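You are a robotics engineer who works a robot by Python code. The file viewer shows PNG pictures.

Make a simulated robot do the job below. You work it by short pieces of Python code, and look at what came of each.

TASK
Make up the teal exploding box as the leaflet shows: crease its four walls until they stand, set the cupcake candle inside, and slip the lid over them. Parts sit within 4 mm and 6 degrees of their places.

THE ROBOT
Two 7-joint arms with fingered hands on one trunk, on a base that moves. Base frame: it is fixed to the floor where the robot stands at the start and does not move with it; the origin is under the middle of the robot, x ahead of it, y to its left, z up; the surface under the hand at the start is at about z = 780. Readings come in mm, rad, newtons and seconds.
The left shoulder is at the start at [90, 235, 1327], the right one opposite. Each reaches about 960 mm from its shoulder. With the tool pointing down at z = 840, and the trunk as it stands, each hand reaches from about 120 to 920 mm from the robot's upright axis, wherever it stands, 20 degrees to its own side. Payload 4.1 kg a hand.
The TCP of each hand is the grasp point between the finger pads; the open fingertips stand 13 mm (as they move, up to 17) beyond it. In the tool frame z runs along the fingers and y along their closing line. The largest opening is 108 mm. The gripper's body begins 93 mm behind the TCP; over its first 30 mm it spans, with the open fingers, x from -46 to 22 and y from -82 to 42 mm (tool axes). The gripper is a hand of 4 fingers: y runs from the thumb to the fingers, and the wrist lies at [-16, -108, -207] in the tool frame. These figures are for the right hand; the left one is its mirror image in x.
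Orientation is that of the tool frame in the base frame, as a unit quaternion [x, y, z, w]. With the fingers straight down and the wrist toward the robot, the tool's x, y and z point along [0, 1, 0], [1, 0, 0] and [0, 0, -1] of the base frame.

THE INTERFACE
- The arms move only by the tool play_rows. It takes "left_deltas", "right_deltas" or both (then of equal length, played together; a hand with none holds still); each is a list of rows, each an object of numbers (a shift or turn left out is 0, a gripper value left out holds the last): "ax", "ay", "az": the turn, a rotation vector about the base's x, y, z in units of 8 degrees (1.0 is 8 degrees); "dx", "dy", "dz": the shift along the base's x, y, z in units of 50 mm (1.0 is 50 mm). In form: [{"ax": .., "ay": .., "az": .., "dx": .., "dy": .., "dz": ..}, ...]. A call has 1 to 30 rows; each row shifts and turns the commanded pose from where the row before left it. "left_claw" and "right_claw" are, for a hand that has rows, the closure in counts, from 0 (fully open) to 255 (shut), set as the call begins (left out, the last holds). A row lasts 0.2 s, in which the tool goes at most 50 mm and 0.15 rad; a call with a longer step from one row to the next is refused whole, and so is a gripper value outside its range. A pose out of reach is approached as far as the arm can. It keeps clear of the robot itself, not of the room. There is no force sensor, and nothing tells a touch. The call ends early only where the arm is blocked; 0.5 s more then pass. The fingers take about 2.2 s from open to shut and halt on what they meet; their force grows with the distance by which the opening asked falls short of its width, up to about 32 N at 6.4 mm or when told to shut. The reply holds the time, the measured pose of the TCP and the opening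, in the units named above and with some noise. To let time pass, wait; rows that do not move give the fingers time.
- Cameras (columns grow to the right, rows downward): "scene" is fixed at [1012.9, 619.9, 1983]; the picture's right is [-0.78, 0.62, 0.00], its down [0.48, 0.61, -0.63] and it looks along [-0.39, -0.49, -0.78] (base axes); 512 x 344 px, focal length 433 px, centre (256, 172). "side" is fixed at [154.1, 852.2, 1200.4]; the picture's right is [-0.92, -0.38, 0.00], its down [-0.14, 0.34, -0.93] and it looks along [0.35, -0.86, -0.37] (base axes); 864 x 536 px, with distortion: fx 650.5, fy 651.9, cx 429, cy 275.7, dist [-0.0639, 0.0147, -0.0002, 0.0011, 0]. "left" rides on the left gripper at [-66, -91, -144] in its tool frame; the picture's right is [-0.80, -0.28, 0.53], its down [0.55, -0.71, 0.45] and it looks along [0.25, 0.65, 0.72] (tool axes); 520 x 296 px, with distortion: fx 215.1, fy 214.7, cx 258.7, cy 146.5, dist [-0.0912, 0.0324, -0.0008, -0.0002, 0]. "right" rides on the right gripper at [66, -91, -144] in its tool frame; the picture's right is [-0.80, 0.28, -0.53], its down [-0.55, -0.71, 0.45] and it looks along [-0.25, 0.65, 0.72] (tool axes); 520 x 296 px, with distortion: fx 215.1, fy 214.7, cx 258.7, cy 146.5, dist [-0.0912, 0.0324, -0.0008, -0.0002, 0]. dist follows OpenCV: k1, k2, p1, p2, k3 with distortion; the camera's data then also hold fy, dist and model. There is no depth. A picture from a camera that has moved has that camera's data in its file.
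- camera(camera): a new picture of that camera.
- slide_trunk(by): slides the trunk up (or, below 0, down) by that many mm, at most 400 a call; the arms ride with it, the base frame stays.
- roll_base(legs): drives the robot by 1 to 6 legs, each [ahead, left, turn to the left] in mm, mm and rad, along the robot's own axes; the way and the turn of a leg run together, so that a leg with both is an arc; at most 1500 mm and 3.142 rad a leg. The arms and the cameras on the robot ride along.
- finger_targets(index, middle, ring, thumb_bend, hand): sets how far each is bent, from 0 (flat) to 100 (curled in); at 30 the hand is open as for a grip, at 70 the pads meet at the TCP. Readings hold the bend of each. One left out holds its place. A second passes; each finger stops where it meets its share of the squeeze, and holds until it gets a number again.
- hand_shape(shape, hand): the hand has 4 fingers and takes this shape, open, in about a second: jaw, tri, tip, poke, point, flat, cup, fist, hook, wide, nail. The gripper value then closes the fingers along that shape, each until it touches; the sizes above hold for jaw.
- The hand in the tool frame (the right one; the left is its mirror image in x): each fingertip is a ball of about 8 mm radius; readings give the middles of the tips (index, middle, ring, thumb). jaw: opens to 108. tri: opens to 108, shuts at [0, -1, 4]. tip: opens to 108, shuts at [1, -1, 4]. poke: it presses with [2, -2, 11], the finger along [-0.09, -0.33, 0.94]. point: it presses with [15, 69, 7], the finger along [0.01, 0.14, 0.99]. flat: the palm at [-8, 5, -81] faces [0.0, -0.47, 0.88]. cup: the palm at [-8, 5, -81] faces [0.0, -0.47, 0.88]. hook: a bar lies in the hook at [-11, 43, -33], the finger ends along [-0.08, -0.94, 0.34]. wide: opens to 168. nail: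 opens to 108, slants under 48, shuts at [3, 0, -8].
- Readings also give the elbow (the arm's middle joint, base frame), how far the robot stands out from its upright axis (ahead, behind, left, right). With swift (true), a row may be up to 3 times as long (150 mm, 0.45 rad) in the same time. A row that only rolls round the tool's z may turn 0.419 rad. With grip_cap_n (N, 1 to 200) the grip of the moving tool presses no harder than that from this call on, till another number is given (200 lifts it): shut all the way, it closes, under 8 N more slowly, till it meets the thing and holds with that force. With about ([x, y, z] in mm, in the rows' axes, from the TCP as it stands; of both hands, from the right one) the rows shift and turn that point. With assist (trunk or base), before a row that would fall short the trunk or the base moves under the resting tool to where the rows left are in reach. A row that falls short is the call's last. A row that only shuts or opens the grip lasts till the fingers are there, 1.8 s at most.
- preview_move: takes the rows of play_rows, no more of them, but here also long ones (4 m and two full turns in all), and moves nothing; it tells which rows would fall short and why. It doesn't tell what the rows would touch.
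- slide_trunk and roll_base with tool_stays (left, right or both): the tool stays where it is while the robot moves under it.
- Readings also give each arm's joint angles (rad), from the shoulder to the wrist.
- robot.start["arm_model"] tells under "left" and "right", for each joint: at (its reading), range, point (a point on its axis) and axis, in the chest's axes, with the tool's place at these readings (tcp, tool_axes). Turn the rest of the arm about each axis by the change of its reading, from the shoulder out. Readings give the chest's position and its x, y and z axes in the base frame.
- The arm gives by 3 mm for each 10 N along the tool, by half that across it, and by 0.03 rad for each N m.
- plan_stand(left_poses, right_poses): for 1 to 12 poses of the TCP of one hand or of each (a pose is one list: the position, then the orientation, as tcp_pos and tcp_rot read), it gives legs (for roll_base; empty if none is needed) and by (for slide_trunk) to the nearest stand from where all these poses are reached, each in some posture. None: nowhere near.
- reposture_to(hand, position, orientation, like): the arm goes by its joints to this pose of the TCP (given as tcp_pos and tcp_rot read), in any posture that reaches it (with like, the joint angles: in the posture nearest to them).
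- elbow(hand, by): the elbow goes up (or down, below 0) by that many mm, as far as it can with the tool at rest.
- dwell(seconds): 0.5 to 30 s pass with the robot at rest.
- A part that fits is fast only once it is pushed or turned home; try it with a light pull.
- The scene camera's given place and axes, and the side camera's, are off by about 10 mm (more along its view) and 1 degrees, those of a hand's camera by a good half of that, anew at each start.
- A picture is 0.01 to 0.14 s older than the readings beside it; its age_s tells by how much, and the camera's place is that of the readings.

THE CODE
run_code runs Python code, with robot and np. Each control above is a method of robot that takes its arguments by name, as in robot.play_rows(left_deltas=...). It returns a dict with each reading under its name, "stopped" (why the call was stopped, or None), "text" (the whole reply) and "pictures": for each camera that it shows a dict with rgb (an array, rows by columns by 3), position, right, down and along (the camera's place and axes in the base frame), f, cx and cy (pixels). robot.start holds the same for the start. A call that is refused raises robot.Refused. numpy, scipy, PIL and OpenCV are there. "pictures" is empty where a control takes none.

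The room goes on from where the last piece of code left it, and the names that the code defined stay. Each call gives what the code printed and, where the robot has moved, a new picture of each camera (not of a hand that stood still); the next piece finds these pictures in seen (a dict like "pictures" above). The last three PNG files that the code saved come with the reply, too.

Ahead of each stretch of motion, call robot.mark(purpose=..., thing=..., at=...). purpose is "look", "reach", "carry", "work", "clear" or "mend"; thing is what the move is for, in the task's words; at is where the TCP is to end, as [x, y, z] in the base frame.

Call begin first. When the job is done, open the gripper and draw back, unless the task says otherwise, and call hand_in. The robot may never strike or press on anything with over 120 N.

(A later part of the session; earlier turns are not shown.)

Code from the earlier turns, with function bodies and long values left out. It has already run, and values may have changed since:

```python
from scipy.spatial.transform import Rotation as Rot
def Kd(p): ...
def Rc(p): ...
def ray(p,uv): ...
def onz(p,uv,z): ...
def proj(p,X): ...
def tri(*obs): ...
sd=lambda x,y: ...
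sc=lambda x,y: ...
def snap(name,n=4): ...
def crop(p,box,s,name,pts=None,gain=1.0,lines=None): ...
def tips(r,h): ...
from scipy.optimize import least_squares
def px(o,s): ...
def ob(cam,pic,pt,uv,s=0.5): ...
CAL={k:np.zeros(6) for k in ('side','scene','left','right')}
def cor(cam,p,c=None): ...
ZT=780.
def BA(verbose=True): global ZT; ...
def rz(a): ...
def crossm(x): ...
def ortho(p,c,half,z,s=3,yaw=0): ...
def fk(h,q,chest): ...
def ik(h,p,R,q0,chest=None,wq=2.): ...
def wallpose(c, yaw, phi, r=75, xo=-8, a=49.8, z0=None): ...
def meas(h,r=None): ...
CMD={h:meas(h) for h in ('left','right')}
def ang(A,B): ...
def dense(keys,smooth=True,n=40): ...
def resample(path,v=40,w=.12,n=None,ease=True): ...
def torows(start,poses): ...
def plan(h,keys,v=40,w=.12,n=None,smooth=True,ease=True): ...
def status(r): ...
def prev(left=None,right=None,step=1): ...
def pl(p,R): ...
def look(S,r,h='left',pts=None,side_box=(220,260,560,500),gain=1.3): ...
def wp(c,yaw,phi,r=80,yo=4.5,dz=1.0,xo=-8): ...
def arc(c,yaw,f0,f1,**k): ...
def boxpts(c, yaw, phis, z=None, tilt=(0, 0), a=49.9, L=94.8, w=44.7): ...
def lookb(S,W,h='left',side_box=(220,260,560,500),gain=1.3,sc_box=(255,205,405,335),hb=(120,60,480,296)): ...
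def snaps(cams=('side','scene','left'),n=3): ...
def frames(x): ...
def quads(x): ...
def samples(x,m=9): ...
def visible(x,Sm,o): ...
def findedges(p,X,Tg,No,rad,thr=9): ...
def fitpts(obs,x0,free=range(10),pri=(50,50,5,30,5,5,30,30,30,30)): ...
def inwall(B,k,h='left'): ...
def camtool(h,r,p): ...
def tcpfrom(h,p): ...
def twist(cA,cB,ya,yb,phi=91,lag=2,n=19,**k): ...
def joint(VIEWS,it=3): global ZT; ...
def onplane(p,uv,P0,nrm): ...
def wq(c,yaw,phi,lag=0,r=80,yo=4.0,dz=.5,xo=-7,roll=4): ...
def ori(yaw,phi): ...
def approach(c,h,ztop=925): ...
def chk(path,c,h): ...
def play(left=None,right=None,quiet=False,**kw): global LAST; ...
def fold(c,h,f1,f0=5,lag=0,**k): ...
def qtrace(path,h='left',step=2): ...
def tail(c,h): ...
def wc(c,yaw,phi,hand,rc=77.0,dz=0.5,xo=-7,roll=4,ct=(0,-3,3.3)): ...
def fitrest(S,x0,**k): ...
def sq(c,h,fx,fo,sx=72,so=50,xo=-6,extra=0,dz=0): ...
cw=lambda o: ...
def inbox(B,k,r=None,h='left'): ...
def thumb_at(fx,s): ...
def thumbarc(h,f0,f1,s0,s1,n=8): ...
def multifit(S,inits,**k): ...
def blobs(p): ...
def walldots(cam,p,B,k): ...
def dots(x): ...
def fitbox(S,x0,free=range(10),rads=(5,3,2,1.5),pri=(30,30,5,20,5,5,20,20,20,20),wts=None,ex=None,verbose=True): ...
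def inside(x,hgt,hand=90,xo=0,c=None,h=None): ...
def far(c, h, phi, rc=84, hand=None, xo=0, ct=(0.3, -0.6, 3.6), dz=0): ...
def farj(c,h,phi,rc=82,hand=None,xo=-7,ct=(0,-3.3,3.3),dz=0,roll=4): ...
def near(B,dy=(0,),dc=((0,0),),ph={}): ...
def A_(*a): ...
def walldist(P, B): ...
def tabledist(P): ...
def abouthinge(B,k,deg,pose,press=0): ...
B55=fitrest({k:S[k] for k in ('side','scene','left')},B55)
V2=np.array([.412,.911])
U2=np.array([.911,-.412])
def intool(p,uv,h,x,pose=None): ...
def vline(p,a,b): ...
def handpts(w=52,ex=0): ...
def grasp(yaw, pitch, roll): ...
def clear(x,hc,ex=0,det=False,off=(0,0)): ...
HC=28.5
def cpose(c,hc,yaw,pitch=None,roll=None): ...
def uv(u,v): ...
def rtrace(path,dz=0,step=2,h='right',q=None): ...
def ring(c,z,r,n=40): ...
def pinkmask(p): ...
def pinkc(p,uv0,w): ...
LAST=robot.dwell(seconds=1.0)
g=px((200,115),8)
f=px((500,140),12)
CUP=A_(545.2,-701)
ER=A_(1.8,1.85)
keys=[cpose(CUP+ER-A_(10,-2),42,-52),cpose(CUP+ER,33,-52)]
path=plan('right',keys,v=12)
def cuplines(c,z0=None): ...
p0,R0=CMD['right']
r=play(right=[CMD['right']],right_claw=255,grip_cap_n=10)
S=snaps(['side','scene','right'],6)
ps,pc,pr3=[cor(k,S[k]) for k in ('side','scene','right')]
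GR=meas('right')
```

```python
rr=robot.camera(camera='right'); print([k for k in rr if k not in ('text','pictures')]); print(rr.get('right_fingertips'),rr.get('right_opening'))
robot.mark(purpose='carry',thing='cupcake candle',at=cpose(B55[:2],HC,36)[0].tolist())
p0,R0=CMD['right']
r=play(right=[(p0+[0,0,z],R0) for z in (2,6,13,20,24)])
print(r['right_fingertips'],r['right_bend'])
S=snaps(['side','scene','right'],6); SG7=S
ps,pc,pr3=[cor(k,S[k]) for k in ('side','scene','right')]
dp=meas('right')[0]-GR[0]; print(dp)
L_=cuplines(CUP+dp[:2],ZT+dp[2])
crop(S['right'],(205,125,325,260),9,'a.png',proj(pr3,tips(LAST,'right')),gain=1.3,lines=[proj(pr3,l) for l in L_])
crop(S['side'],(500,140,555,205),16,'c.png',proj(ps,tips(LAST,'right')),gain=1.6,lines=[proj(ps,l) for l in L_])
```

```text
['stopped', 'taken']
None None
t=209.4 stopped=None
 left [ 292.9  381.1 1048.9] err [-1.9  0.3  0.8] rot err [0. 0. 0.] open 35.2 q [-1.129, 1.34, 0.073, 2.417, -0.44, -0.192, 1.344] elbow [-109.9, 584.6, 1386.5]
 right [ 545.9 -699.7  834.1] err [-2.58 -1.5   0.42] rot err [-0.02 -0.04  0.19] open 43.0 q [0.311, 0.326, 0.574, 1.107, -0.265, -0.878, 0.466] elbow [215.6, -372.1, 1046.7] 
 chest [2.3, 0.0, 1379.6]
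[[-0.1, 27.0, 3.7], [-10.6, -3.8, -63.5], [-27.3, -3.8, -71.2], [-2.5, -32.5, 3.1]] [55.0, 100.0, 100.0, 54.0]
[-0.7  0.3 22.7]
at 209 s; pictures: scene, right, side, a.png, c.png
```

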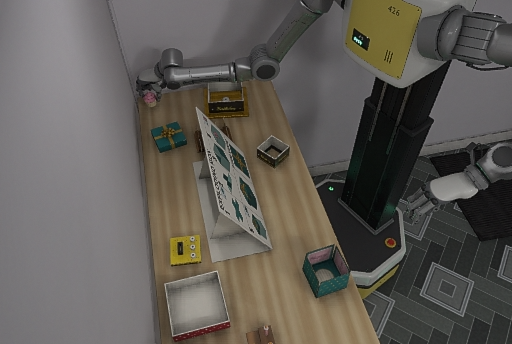

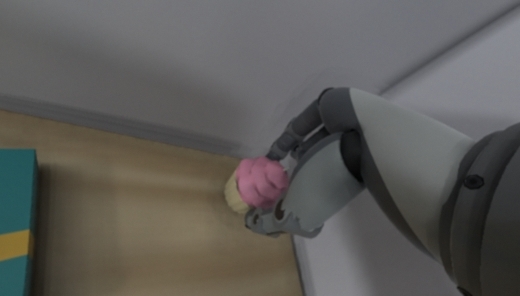

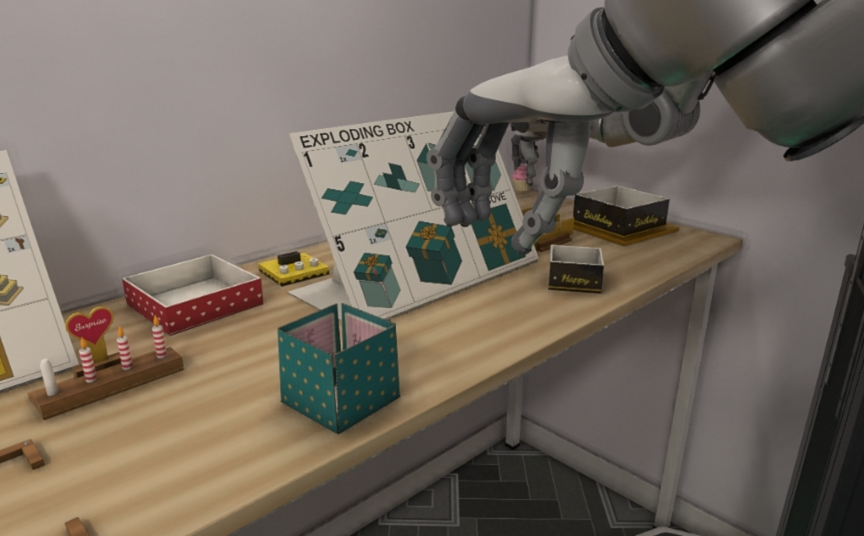

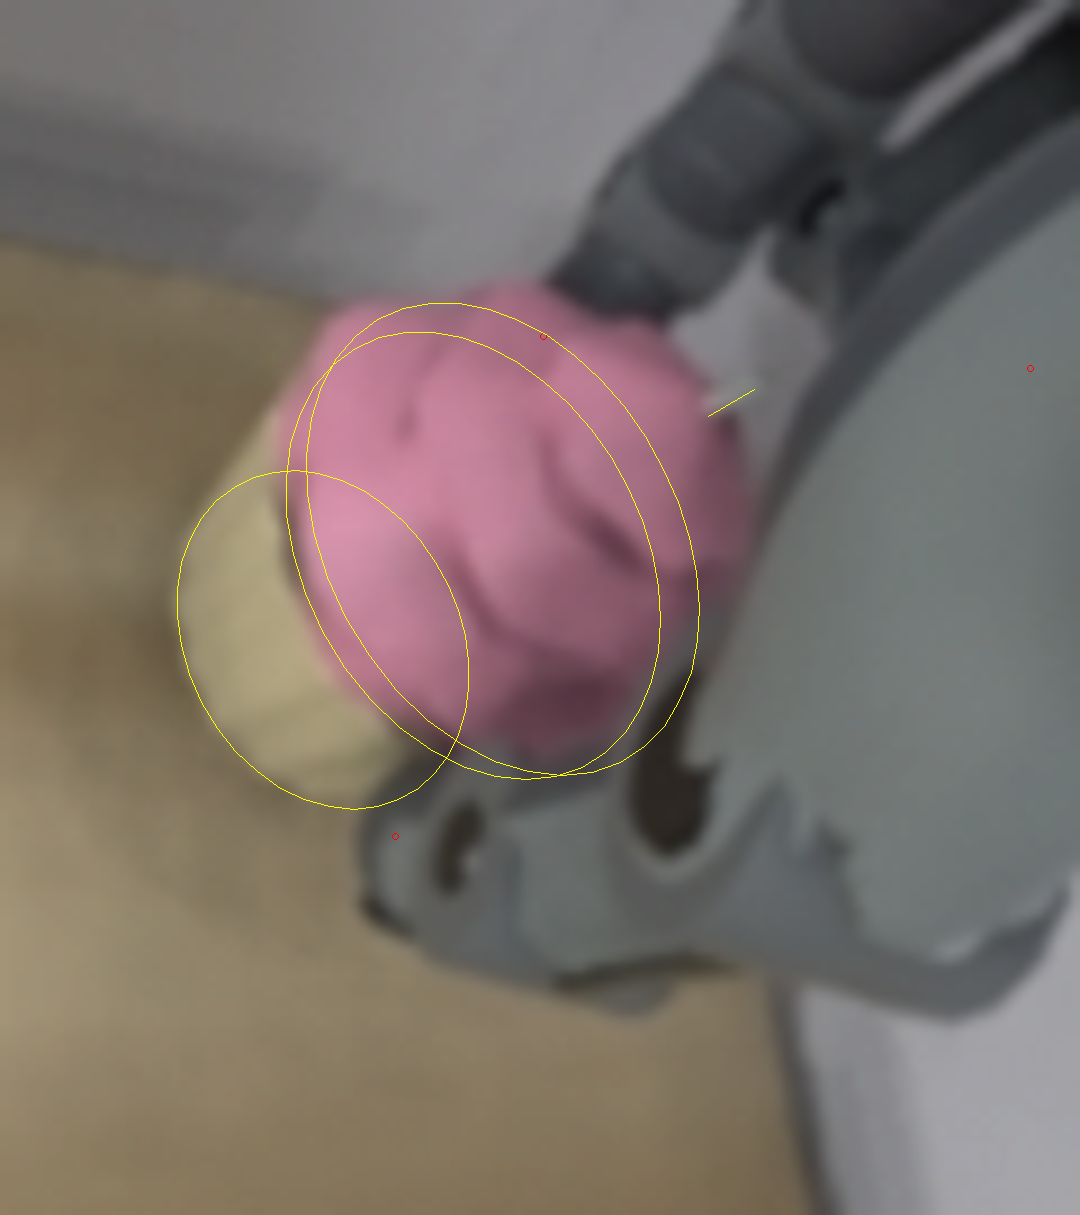

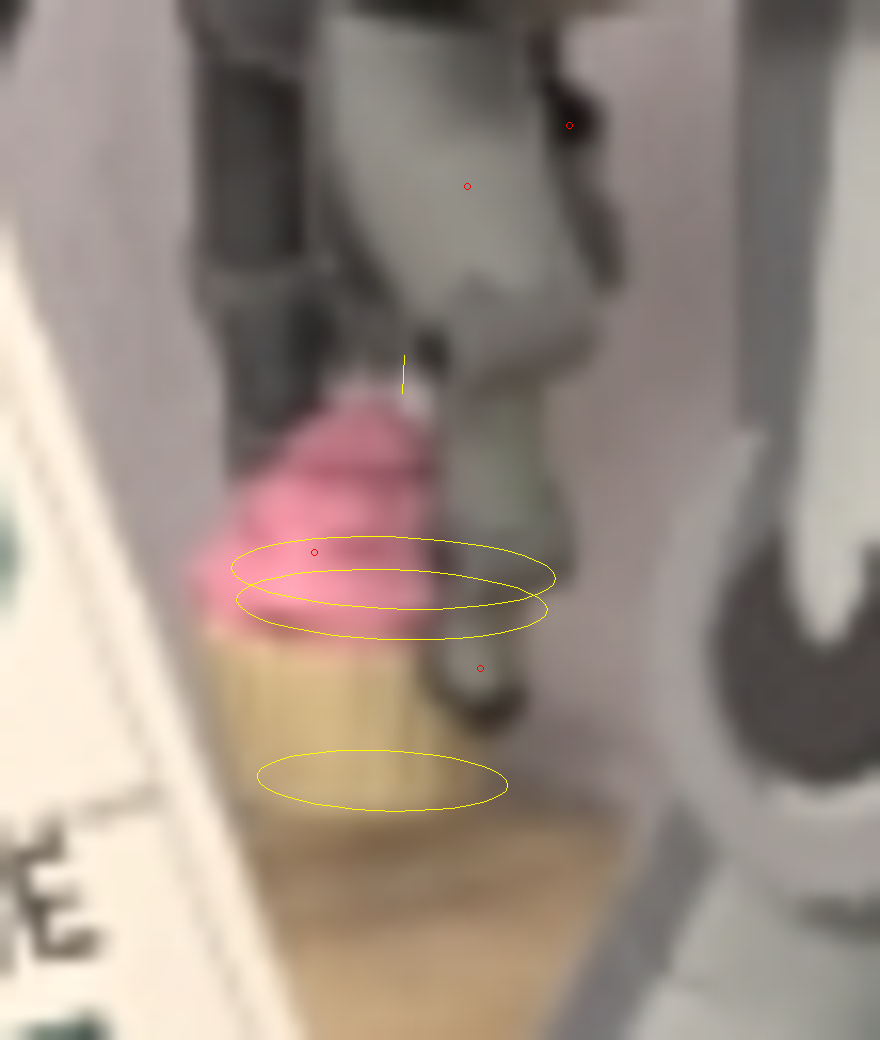

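```python
YB=B55[3]+90+45+8; print(YB)
keys=[cpose(CUP-22*U2+12*V2,105,-50),cpose(uv(680,-335),135,-40),cpose(uv(520,-215),135,-20),cpose(uv(425,-80),135,-3),cpose(uv(400,130),137,15),cpose(uv(365,370),142,31),cpose(B55[:2],142,YB)]
path=plan('right',keys,v=44); st=np.linalg.norm(np.diff([CMD['right'][0]]+[p for p,R in path],axis=0),axis=1); print(len(path),st.round())
path=plan('right',keys,n=30); st=np.linalg.norm(np.diff([CMD['right'][0]]+[p for p,R in path],axis=0),axis=1); print(len(path),st.round())
q=rtrace(path,0,step=3)
r=prev(right=path)
```

```text
35.4362771841473
27 [24. 42. 43. 43. 43. 43. 43. 43. 43. 43. 43. 43. 43. 43. 43. 43. 43. 43. 43. 43. 43. 43. 43. 43. 43. 34. 17.]
30 [21. 38. 38. 38. 38. 38. 38. 38. 38. 38. 38. 38. 38. 38. 38. 38. 38. 38. 38. 38. 38. 38. 38. 38. 38. 38. 38. 38. 31. 15.]
[ 516. -652.  905.] [ 0.2   0.26  0.54  1.53 -0.18 -1.15  0.33] 0.1 elbow [ 176. -348. 1027.] u,v 304 -245 wrist v -334
[ 464. -551.  919.] [-0.    0.12  0.43  1.92 -0.11 -1.26  0.22] 0.1 elbow [  97. -299. 1002.] u,v 211 -233 wrist v -287
[ 404. -453.  919.] [-0.23  0.01  0.26  2.2  -0.09 -1.26  0.12] 0.1 elbow [   8. -250. 1001.] u,v 111 -224 wrist v -247
[ 368. -344.  919.] [-0.42 -0.08 -0.01  2.35 -0.16 -1.21  0.04] 0.1 elbow [ -58. -203. 1018.] u,v 31 -209 wrist v -189
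[ 355. -231.  919.] [-0.54 -0.13 -0.32  2.37 -0.31 -1.15  0.  ] 0.1 elbow [ -94. -169. 1036.] u,v -16 -192 wrist v -115
[ 388. -121.  920.] [-0.45 -0.19 -0.53  2.24 -0.44 -1.17  0.01] 0.1 elbow [ -62. -145. 1029.] u,v 3 -157 wrist v -21
[427. -13. 921.] [-0.3  -0.25 -0.66  2.04 -0.5  -1.19  0.06] 0.1 elbow [  -8. -122. 1022.] u,v 43 -114 wrist v 78
[460.  97. 924.] [-0.11 -0.32 -0.75  1.8  -0.5  -1.2   0.15] 0.1 elbow [  56.  -97. 1023.] u,v 92 -65 wrist v 179
[489. 208. 926.] [ 0.13 -0.4  -0.82  1.48 -0.46 -1.16  0.3 ] 0.1 elbow [ 130.  -67. 1041.] u,v 146 -8 wrist v 284
[504. 291. 926.] [ 0.43 -0.4  -0.95  1.21 -0.31 -1.13  0.57] 0.2 elbow [ 209.  -55. 1071.] u,v 213 36 wrist v 361
every row is in reach
right fingertips at the last pose, as now bent (base frame): [[525.0, 306.0, 926.0], [498.0, 281.0, 990.0], [506.0, 266.0, 999.0], [478.0, 269.0, 921.0]]
at 209 s; pictures: scene, side
```

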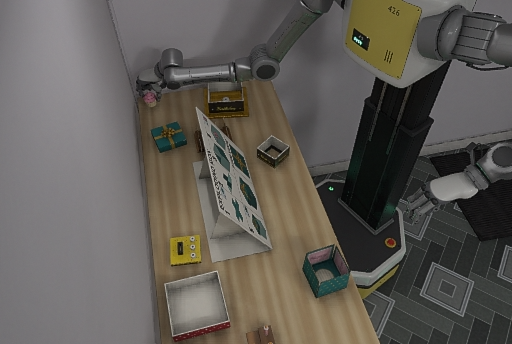

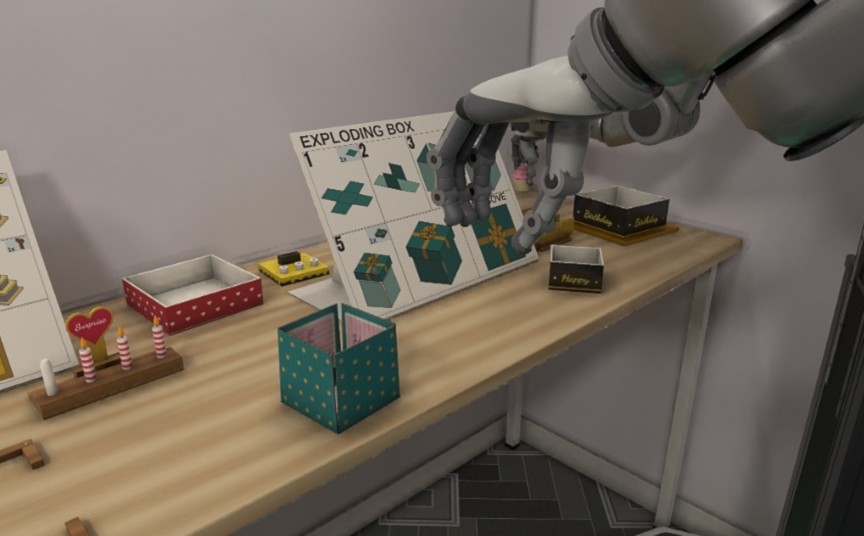

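```python
r=play(right=path)
print(r['right_fingertips'],r['right_bend'])
S=snaps(['side','scene','left','right'],6); SP1=S
S3={k:S[k] for k in ('side','scene','left')}
B56=fitrest(S3,B55)
P_={k:cor(k,S[k]) for k in S}
P,R=meas('right'); CB=GR[1].T@(np.r_[547.5,-702,ZT]-GR[0]); CZ=GR[1].T@A_(0,0,1); print('cup base in tool',CB)
b=P+R@CB; print(b,R@CZ)
def L4(cam,b): return [proj(P_[cam],l) for l in cuplines(b[:2],b[2])]+[proj(P_[cam],np.vstack([w,w[:1]])) for w in quads(B56)]+[proj(P_[cam],ring(B56[:2],ZT+1,30.3))]
crop(S['right'],(150,110,350,296),6,'a.png',proj(P_['right'],tips(LAST,'right')),gain=1.3,lines=L4('right',b))
crop(S['side'],(260,170,420,440),5,'b.png',proj(P_['side'],tips(LAST,'right')),gain=1.3,lines=L4('side',b))
crop(S['left'],(240,70,380,215),8,'c.png',proj(P_['left'],tips(LAST,'right')),gain=1.3,lines=L4('left',b))
```

```text
t=216.0 stopped=None
 left [ 292.7  381.7 1048.8] err [-2.1  0.9  0.7] rot err [0. 0. 0.] open 35.2 q [-1.131, 1.342, 0.073, 2.424, -0.442, -0.201, 1.344] elbow [-108.2, 585.1, 1385.2]
 right [503.5 290.7 928.5] err [-0.56 -0.47  2.82] rot err [0.09 0.08 0.04] open 42.8 q [0.874, -0.12, -1.435, 1.353, 0.112, -1.204, 1.161] elbow [347.9, -125.3, 1127.2] 
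 chest [3.5, 2.7, 1379.4]
[[-0.1, 26.3, 4.2], [-10.6, -3.8, -63.5], [-27.3, -3.8, -71.2], [-2.5, -32.5, 3.1]] [56.0, 100.0, 100.0, 53.0]
fit [ 504.96  289.57  780.66 -107.55    0.      0.     91.29   91.15   91.34   91.48] 
  sd [0.09 0.09 0.   0.07 0.   0.   0.1  0.11 0.22 0.16] {'side': (97, 0.24), 'scene': (54, 0.26), 'left': (31, 0.3), 'side.': (88, 0.14), 'left.': (24, 0.24)}
cup base in tool [ 1.68 -0.82 31.26]
[505.53 291.61 897.26] [ 0. -0.  1.]
at 216 s; pictures: scene, right, side, a.png, b.png, c.png
```

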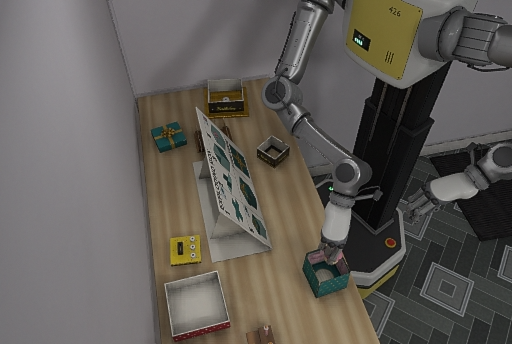

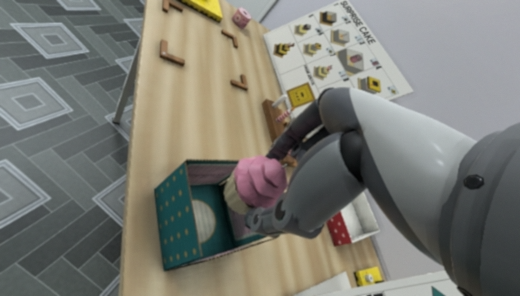

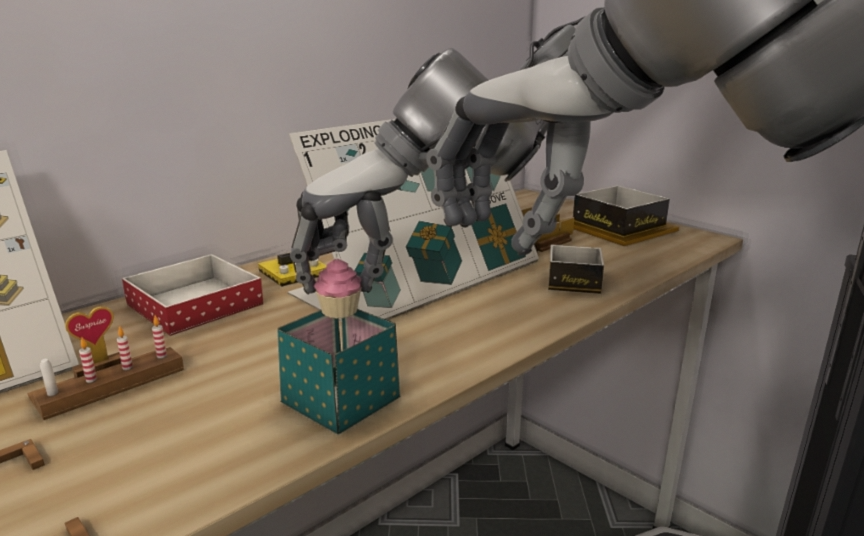

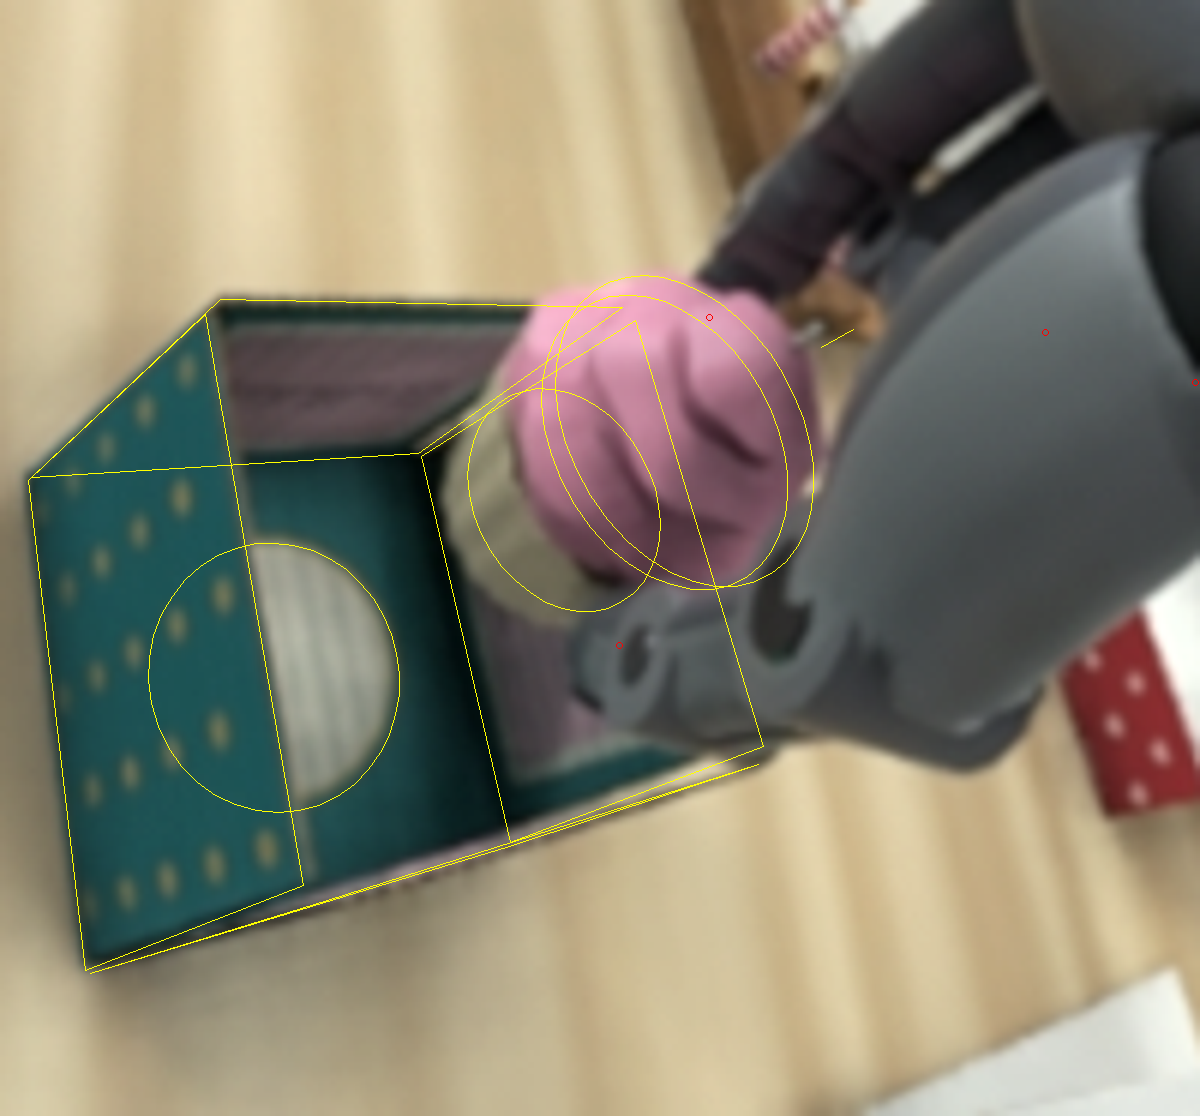

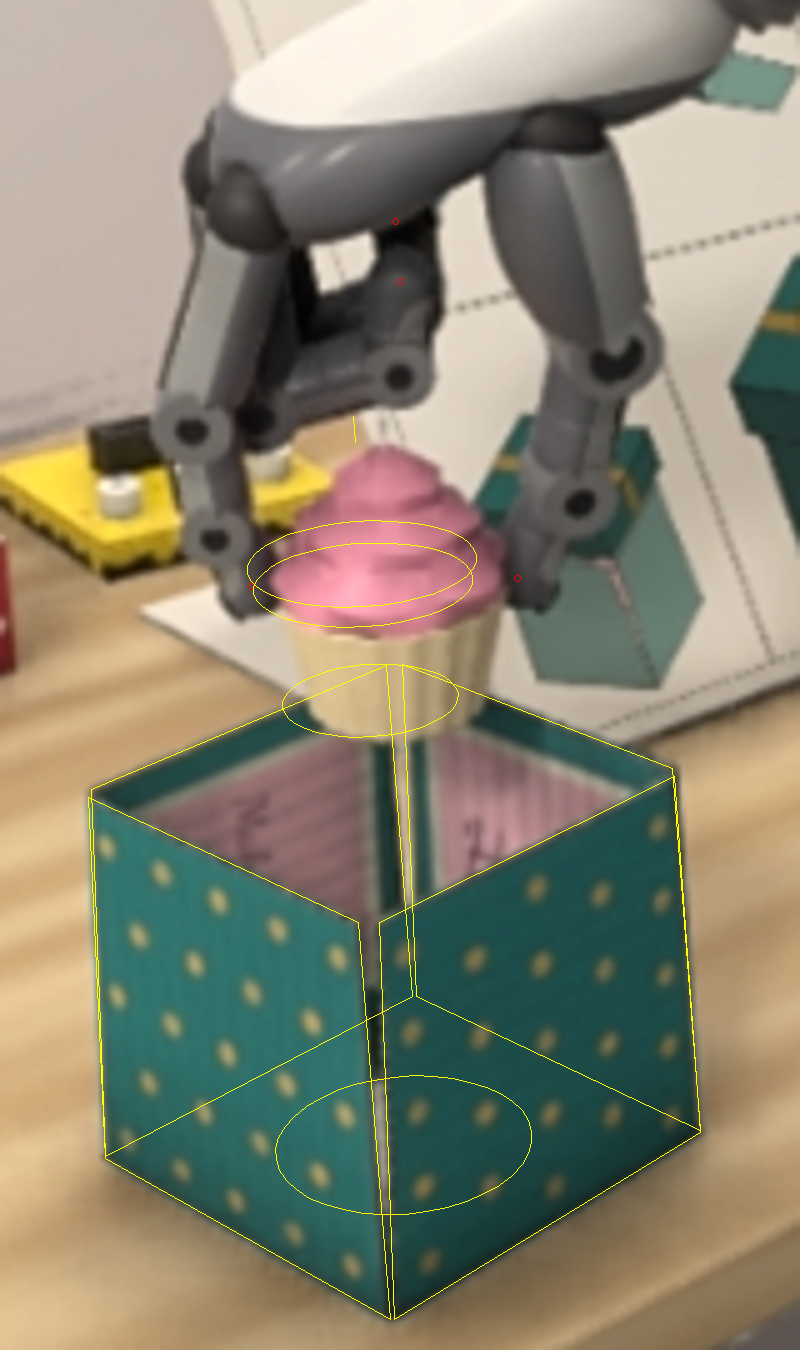

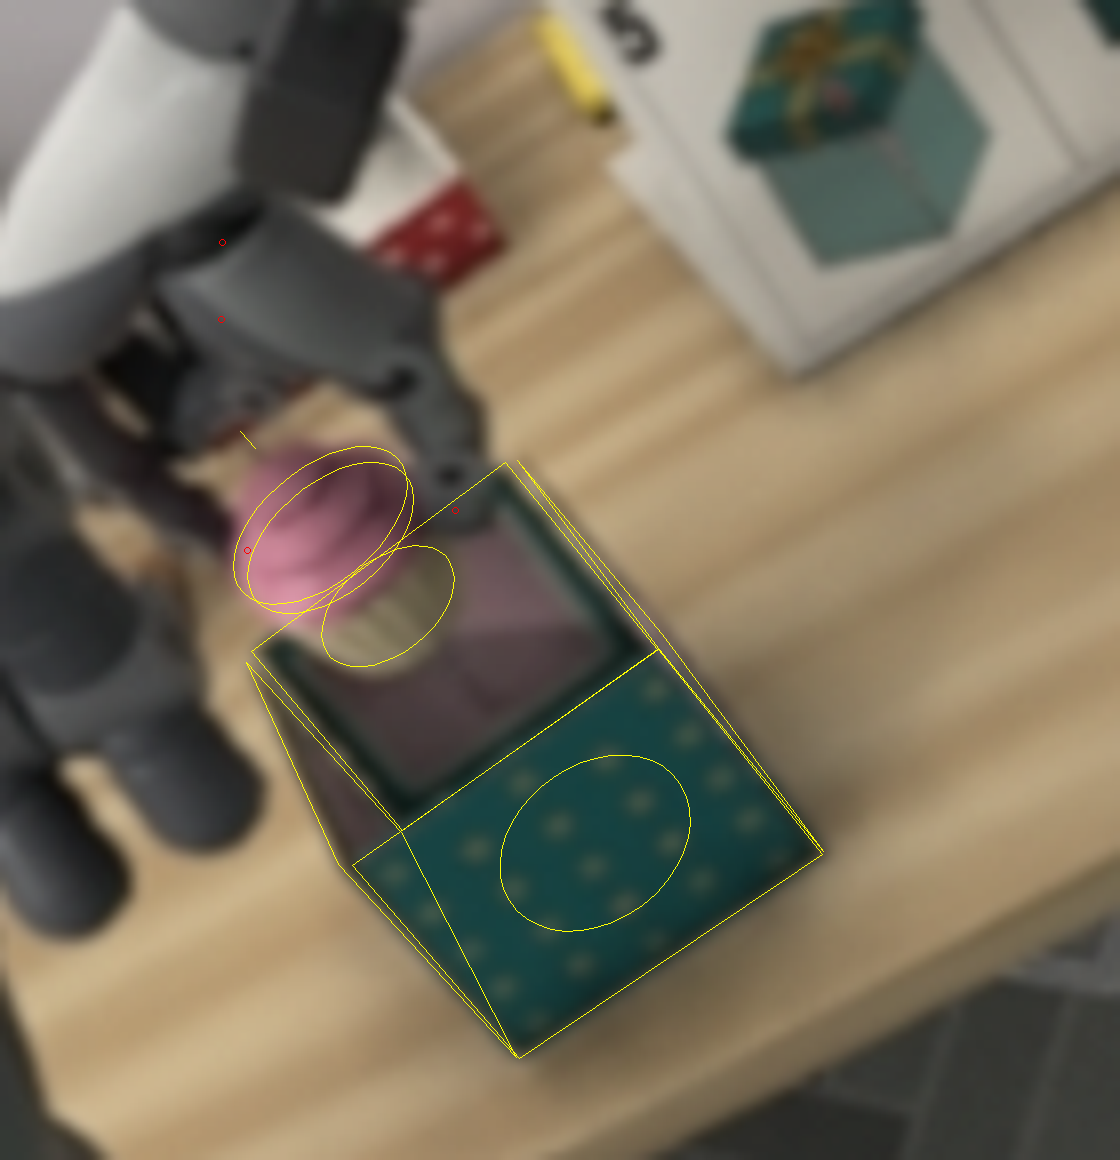

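```python
def fitcam(cam,pic,B,rads=(4,2.5,1.5),pri=(3,3,5,.01,.01,.01),ex=None,extra=None):
    # correction of one camera picture against the known box
    c0=np.array(CAL[cam],float); c=c0.copy(); Sm=samples(B); Dm=dots(B); bl=blobs(pic); sc=np.array([1,1,1,1e-3,1e-3,1e-3])
    for rad in rads:
        p=cor(cam,pic,c); ok,uv_,n=findedges(p,Sm[:,:3],Sm[:,3:6],Sm[:,6:9],rad); ok&=visible(B,Sm,p['position'])
        if ex is not None: ok&=ex(proj(p,Sm[:,:3]))
        u=proj(p,Dm[:,:3]); D=np.linalg.norm(u[:,None]-bl[None],axis=2); j=D.argmin(1); okd=visible(B,Dm,p['position'])&(D.min(1)<rad*1.2)
        def res(y):
            q=cor(cam,pic,c+y*sc)
            return np.r_[((proj(q,Sm[ok,:3])-uv_[ok])*n[ok]).sum(1)/.4,((proj(q,Dm[okd,:3])-bl[j[okd]]).ravel()/.3 if okd.any() else []),(c+y*sc-c0)/np.array(pri)]
        s=least_squares(res,np.zeros(6),loss='soft_l1',diff_step=None,jac=lambda y:(lambda r0:np.stack([(res(y+.01*e)-r0)/.01 for e in np.eye(6)],1))(res(y))); c=c+s.x*sc
    print(cam,c[:3],np.degrees(c[3:]).round(2),'n',ok.sum(),okd.sum(),'med',np.median(np.abs(s.fun)).round(2))
    return c
print(CAL['right'][:3],np.degrees(CAL['right'][3:]))
cR=fitcam('right',S['right'],B56,ex=lambda u:(u[:,0]<225)|(u[:,1]>238))
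cL=fitcam('left',S['left'],B56,ex=lambda u:~((u[:,0]<300)&(u[:,1]<152)))
P_['right']=cor('right',S['right'],cR); P_['left']=cor('left',S['left'],cL)
crop(S['right'],(212,145,302,225),13,'a.png',proj(P_['right'],tips(LAST,'right')),gain=1.4)
crop(S['side'],(295,240,380,325),13,'b.png',proj(P_['side'],tips(LAST,'right')),gain=1.2)
crop(S['left'],(260,115,310,165),20,'c.png',proj(P_['left'],tips(LAST,'right')),gain=1.8)
```

```text
[ -1.43   1.1  -12.06] [ 0.33 -0.23  0.12]
right [ -6.    -0.38 -14.14] [ 0.67 -1.37  0.33] n 46 20 med 0.52
left [-1.25 -4.24  7.72] [0.03 0.11 0.07] n 30 12 med 0.45
at 216 s; pictures: a.png, b.png, c.png
```

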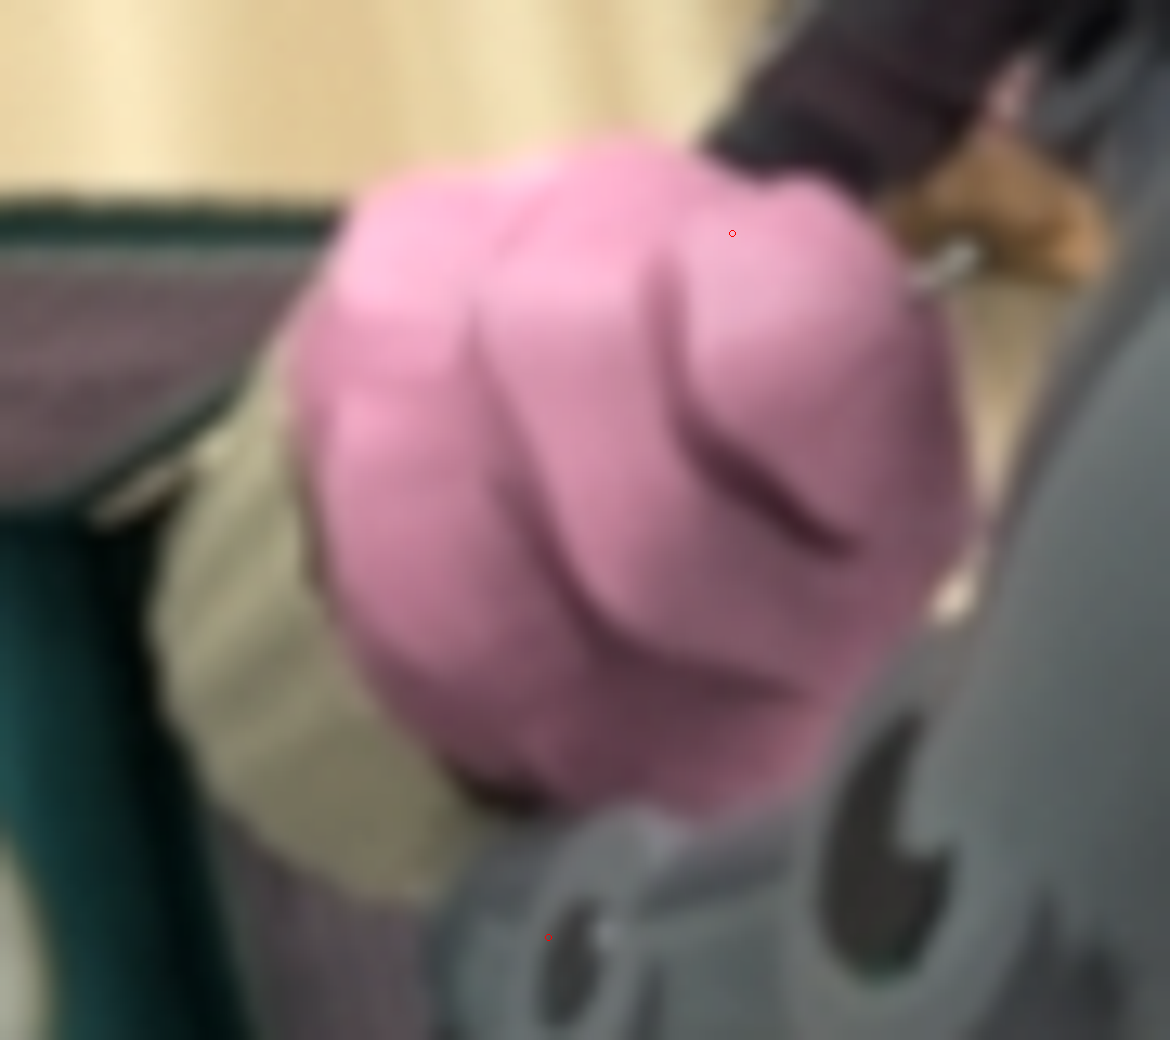

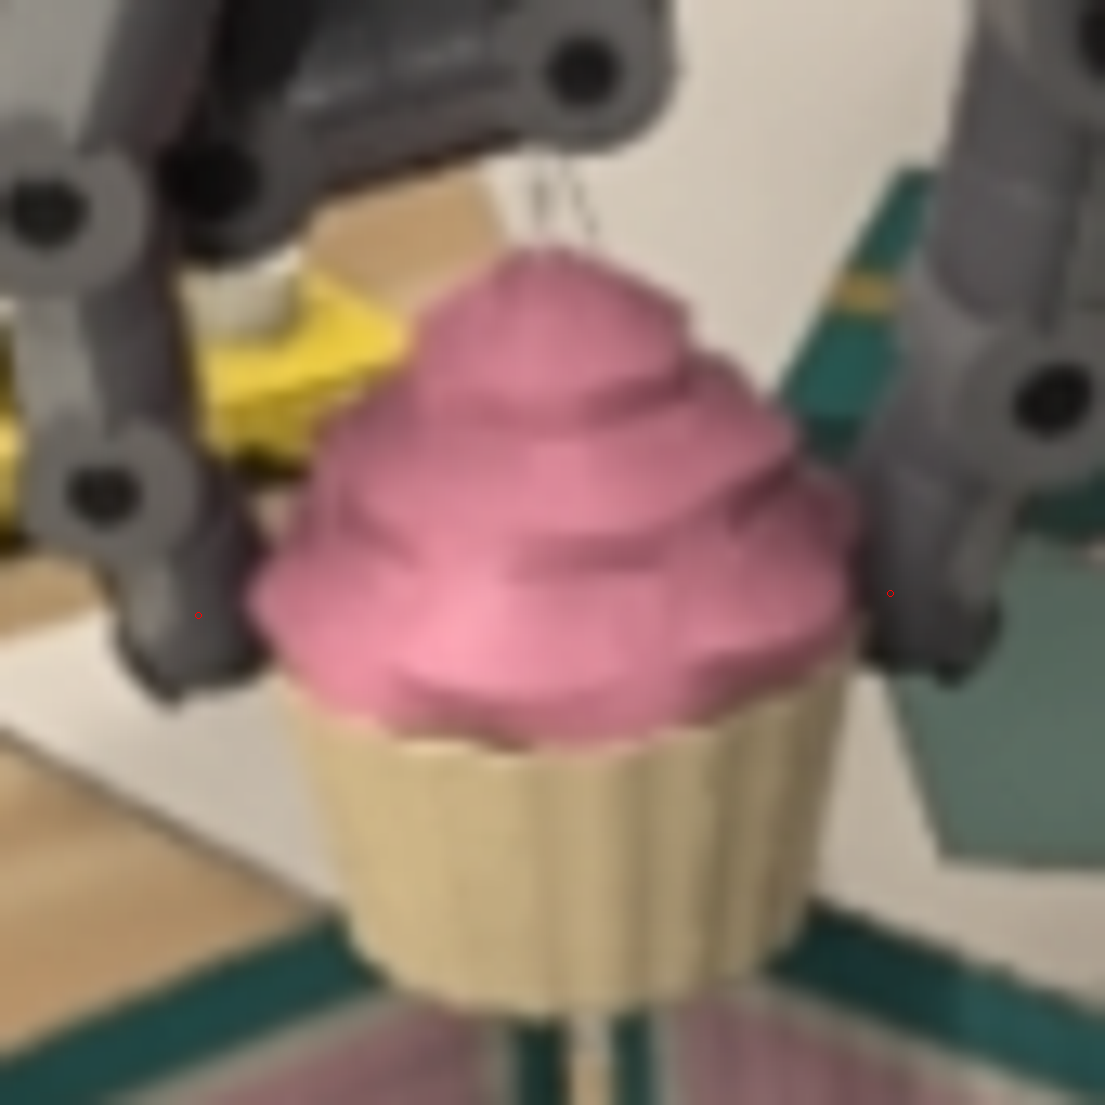

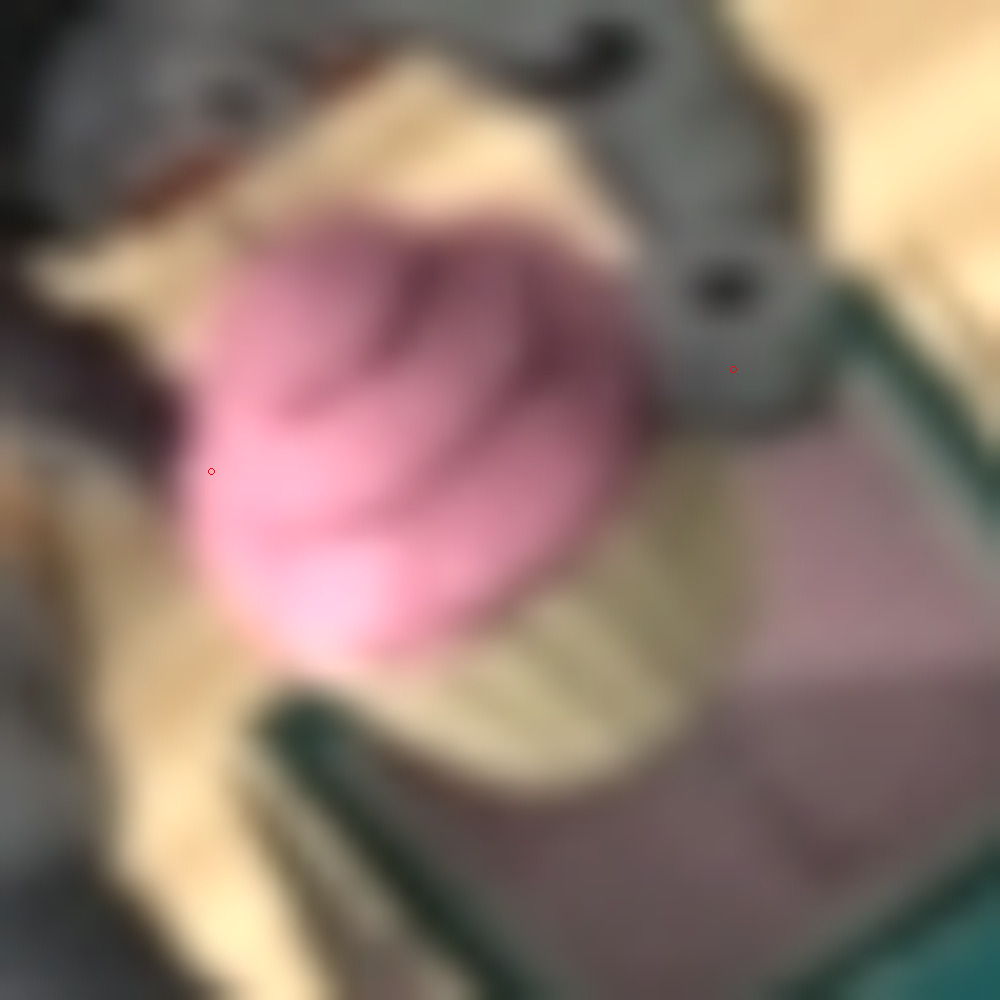

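```python
from scipy.spatial import ConvexHull
def cupframe(x): return np.array(x[:3]),Rot.from_rotvec(np.radians([x[3],x[4],0])).as_matrix()
def hulld(p,x,uvs):
    b,R=cupframe(x); X=np.vstack([ring((0,0),0,x[5],72),ring((0,0),28,x[6],72)])@R.T+b
    E=ConvexHull(proj(p,X)).equations; return (np.array(uvs)@E[:,:2].T+E[:,2]).max(1)
def fitcup(PICK,x0,free=range(9),wt={}):
    x0=np.array(x0,float); free=list(free)
    def res(y,det=False):
        x=x0.copy(); x[free]+=y; b,R=cupframe(x); out={}
        for k,(p,sil,wb,wt_) in PICK.items():
            r=list(hulld(p,x,sil)) if len(sil) else []
            if wb is not None: r+=list(proj(p,[b+R[:,2]*x[7]])[0]-wb)
            if wt_ is not None: r+=list(proj(p,[b+R[:,2]*x[8]])[0]-wt_)
            out[k]=np.array(r)
        if det: return out
        return np.concatenate([v*wt.get(k,1)/.4 for k,v in out.items()]+[(y/np.array([20,20,20,8,8,2,2,3,3])[free])])
    s=least_squares(res,np.zeros(len(free)),jac=lambda y:(lambda r0:np.stack([(res(y+.02*e)-r0)/.02 for e in np.eye(len(y))],1))(res(y)))
    x=x0.copy(); x[free]+=s.x; print('cup',x,'sd',np.sqrt(np.diag(np.linalg.inv(s.jac.T@s.jac))),{k:round(float(np.sqrt((v**2).mean())),2) for k,v in res(s.x,True).items()}); return x
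f=px((295,240),13); g=px((212,145),13); l=px((260,115),20)
PICK={'side':(P_['side'],[f(*q) for q in [(275,680),(310,790),(335,880),(352,945),(400,990),(480,1014),(560,1020),(660,1010),(740,985),(800,930),(820,830),(845,700),(858,630)]],f(543,245),f(541,170)),
 'right':(P_['right'],[g(*q) for q in [(300,305),(250,385),(165,530),(148,610),(165,700),(215,795),(290,865),(380,900),(430,900)]],g(918,290),g(972,252)),
 'left':(P_['left'],[l(*q) for q in [(350,708),(430,752),(490,785),(545,795),(610,780),(680,725),(735,640),(757,550),(742,460)]],None,None)}
X0=[501,289,897,0,0,19.5,24,61,67]
XC=fitcup(PICK,X0)
fitcup({k:PICK[k] for k in ('side','left')},XC,free=range(5))
fitcup({k:PICK[k] for k in ('side','right')},XC,free=range(5))
P,R=meas('right'); print('in tool',R.T@(XC[:3]-P),'box',B56[:2], 'TCP',P)
f=px((260,170),5)
for n,q,x in [('iPIP',(193,430),12),('iDIP',(214,540),9),('mPIP',(257,417),-5),('mDIP',(399,377),-4),('tMCP',(617,355),10),('tIP',(580,503),7),('iMCP',(243,207),14),('mMCP',(205,172),-10)]:
    print(n,intool(P_['side'],f(*q),'right',x))
```

```text
cup [498.68 291.41 898.15  -2.68  -1.87  19.51  24.96  62.4   68.15] sd [0.25 0.22 0.32 0.29 0.41 0.22 0.23 0.45 0.45] {'side': 0.16, 'right': 0.17, 'left': 0.38}
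cup [498.37 291.83 898.43  -2.8   -1.86  19.51  24.96  62.4   68.15] sd [0.37 0.43 0.44 1.12 0.73] {'side': 0.17, 'left': 0.35}
cup [498.72 291.31 898.15  -2.77  -1.9   19.51  24.96  62.4   68.15] sd [0.21 0.22 0.18 0.29 0.32] {'side': 0.16, 'right': 0.17}
in tool [ 5.39 -6.4  29.58] box [504.96 289.57] TCP [503.5 290.7 928.5]
iPIP [ 12.    40.45 -37.93]
iDIP [  9.    35.21 -11.24]
mPIP [ -5.    26.09 -33.87]
mDIP [ -4.    -3.79 -44.1 ]
tMCP [ 10.   -48.28 -55.75]
tIP [  7.   -43.48 -19.72]
iMCP [ 14.    31.9  -87.98]
mMCP [-10.    38.46 -87.03]
at 216 s; pictures: none, as the robot has not moved
```

```python
bC,RC=cupframe(XC); Pm,Rm=meas('right')
CB=Rm.T@(bC-Pm); CZ=Rm.T@RC[:,2]
def handpts2(ex=0):
    idx=[(14,32,-88),(4,40.5+.2*ex,-38),(1,35.2+.7*ex,-11.2),(0,27.5+ex,4)]
    thb=[(8,-34,-104),(0,-48.3,-55.5),(-1,-43.5-.6*ex,-19.7),(-2,-35-ex,3)]
    mid=[(-10,38.5,-87),(-13,26,-34),(-12,-3.8,-44),(-10.6,-3.8,-63.5)]
    rng=[(-34,33,-85),(-32,20,-39),(-29,-6,-52),(-27.3,-3.8,-71)]
    out=[];nm=[]
    for n,ch_,rs in (('i',idx,(10,9,8.5,8)),('t',thb,(14,11.5,10,8)),('m',mid,(10,9,8.5,8)),('r',rng,(10,9,8.5,8))):
        for j in range(3):
            for a in np.linspace(0,1,9): out.append(np.r_[np.array(ch_[j])*(1-a)+np.array(ch_[j+1])*a,rs[j]*(1-a)+rs[j+1]*a]); nm.append(f'{n}{j+a:.1f}')
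    return np.array(out),nm
def levelR(R):
    z=R@CZ; ax=np.cross(z,[0,0,1.]); return Rot.from_rotvec(ax/np.linalg.norm(ax)*np.arcsin(np.linalg.norm(ax))).as_matrix()@R
def clear2(P,R,B,ex=0):
    Hp,nm=handpts2(ex); W_=P+Hp[:,:3]@R.T; D=walldist(W_,B)
    for k,(H,d,l,n) in enumerate(frames(B)[2]): D[:,k]*=np.where((((W_-H)@n)<0)&(((W_-H)@d)<95),-1,1)
    D=D-Hp[:,3:]-.4
    return {'ABCD'[k]:(round(float(D[:,k].min()),1),nm[D[:,k].argmin()]) for k in range(4)}
RL=levelR(Rm); print('tool z',RL[:,2])
for dy in (-20,-15,-10,-5,0,5,10,15):
    R=rz(dy)@RL; P=np.r_[B56[:2],ZT+1.2]-R@CB; print(dy,clear2(P,R,B56))
```

```text
tool z [ 0.08  0.05 -1.  ]
-20 {'A': (16.1, 'i0.5'), 'B': (-3.0, 't0.8'), 'C': (5.6, 't1.0'), 'D': (-2.6, 'r0.5')}
-15 {'A': (14.0, 'i0.5'), 'B': (-0.4, 't0.8'), 'C': (2.2, 't1.0'), 'D': (-4.1, 'r0.5')}
-10 {'A': (12.0, 'i0.6'), 'B': (2.4, 't0.8'), 'C': (-0.8, 't1.0'), 'D': (-5.2, 'r0.5')}
-5 {'A': (9.8, 'i1.0'), 'B': (5.5, 't0.8'), 'C': (-3.6, 't1.0'), 'D': (-6.0, 'r0.5')}
0 {'A': (7.5, 'i1.0'), 'B': (8.8, 't0.8'), 'C': (-6.1, 't1.0'), 'D': (-6.5, 'r0.5')}
5 {'A': (5.4, 'i1.0'), 'B': (12.2, 't0.6'), 'C': (-8.3, 't1.0'), 'D': (-6.7, 'r0.5')}
10 {'A': (3.7, 'i1.0'), 'B': (15.7, 't0.6'), 'C': (-10.1, 't1.0'), 'D': (-6.5, 'r0.5')}
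15 {'A': (2.1, 'i1.0'), 'B': (19.3, 't0.6'), 'C': (-11.6, 't1.0'), 'D': (-6.0, 'r0.5')}
at 216 s; pictures: none, as the robot has not moved
```

```python
def place(dy,roll,pitch=0,off=0,h=1.2,B=None):
    B=B56 if B is None else B
    R=rz(dy)@RL; xa=np.r_[R[:2,0],0]; xa/=np.linalg.norm(xa); ya=np.cross(xa,[0,0,1.])
    R=Rot.from_rotvec(np.radians(roll)*np.cross([0,0,1.],xa)+np.radians(pitch)*np.cross([0,0,1.],ya)).as_matrix()@R
    lift=19.5*np.sin(np.radians(np.hypot(roll,pitch)))
    return np.r_[B[:2],ZT+h+lift]+off*xa-R@CB,R
for roll in (3,4,5,6,7):
  for off in (0,1):
    best=None
    for dy in range(-20,12,1):
      for pitch in (-1,0,1,2,3):
        c_=clear2(*place(dy,roll,pitch,off),B56); m=min(c_['A'][0]-1.5,c_['B'][0],c_['C'][0],c_['D'][0])-.15*abs(pitch)
        if best is None or m>best[0]: best=(m,dy,pitch,c_)
    print(roll,off,best)
```

```text
3 0 (-0.75, -7, -1, {'A': (8.6, 'i0.6'), 'B': (-0.4, 't0.8'), 'C': (-0.6, 't1.0'), 'D': (-0.3, 'r0.5')})
3 1 (-0.65, -6, -1, {'A': (7.6, 'i0.6'), 'B': (-0.5, 't0.8'), 'C': (-0.5, 't1.0'), 'D': (0.2, 'r0.5')})
4 0 (-0.3, -6, 0, {'A': (6.1, 'i0.6'), 'B': (0.1, 't0.8'), 'C': (0.7, 't1.0'), 'D': (-0.3, 'r0.6')})
4 1 (0.2, -4, 0, {'A': (4.8, 'i0.6'), 'B': (0.5, 't0.8'), 'C': (0.2, 't1.0'), 'D': (0.3, 'r0.6')})
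5 0 (0.0, -4, 0, {'A': (4.4, 'i0.6'), 'B': (0.0, 't0.8'), 'C': (0.5, 't1.0'), 'D': (0.7, 'r0.6')})
5 1 (0.35, -2, 1, {'A': (2.1, 'i0.5'), 'B': (1.4, 't0.8'), 'C': (1.0, 't1.0'), 'D': (0.5, 'r0.6')})
6 0 (0.24999999999999992, -3, 1, {'A': (1.9, 'i0.5'), 'B': (0.4, 't0.8'), 'C': (1.9, 't1.0'), 'D': (0.9, 'r0.6')})
6 1 (-0.3, -1, 0, {'A': (2.1, 'i0.6'), 'B': (-0.3, 't0.8'), 'C': (0.2, 't1.0'), 'D': (2.7, 'r0.6')})
7 0 (-0.2, 0, 0, {'A': (1.6, 'i0.6'), 'B': (-0.2, 't0.8'), 'C': (-0.2, 't1.0'), 'D': (3.2, 'r0.6')})
7 1 (-0.7, 1, 0, {'A': (0.8, 'i0.6'), 'B': (-0.5, 't0.8'), 'C': (-0.2, 't1.0'), 'D': (4.1, 'r0.6')})
at 216 s; pictures: none, as the robot has not moved
```

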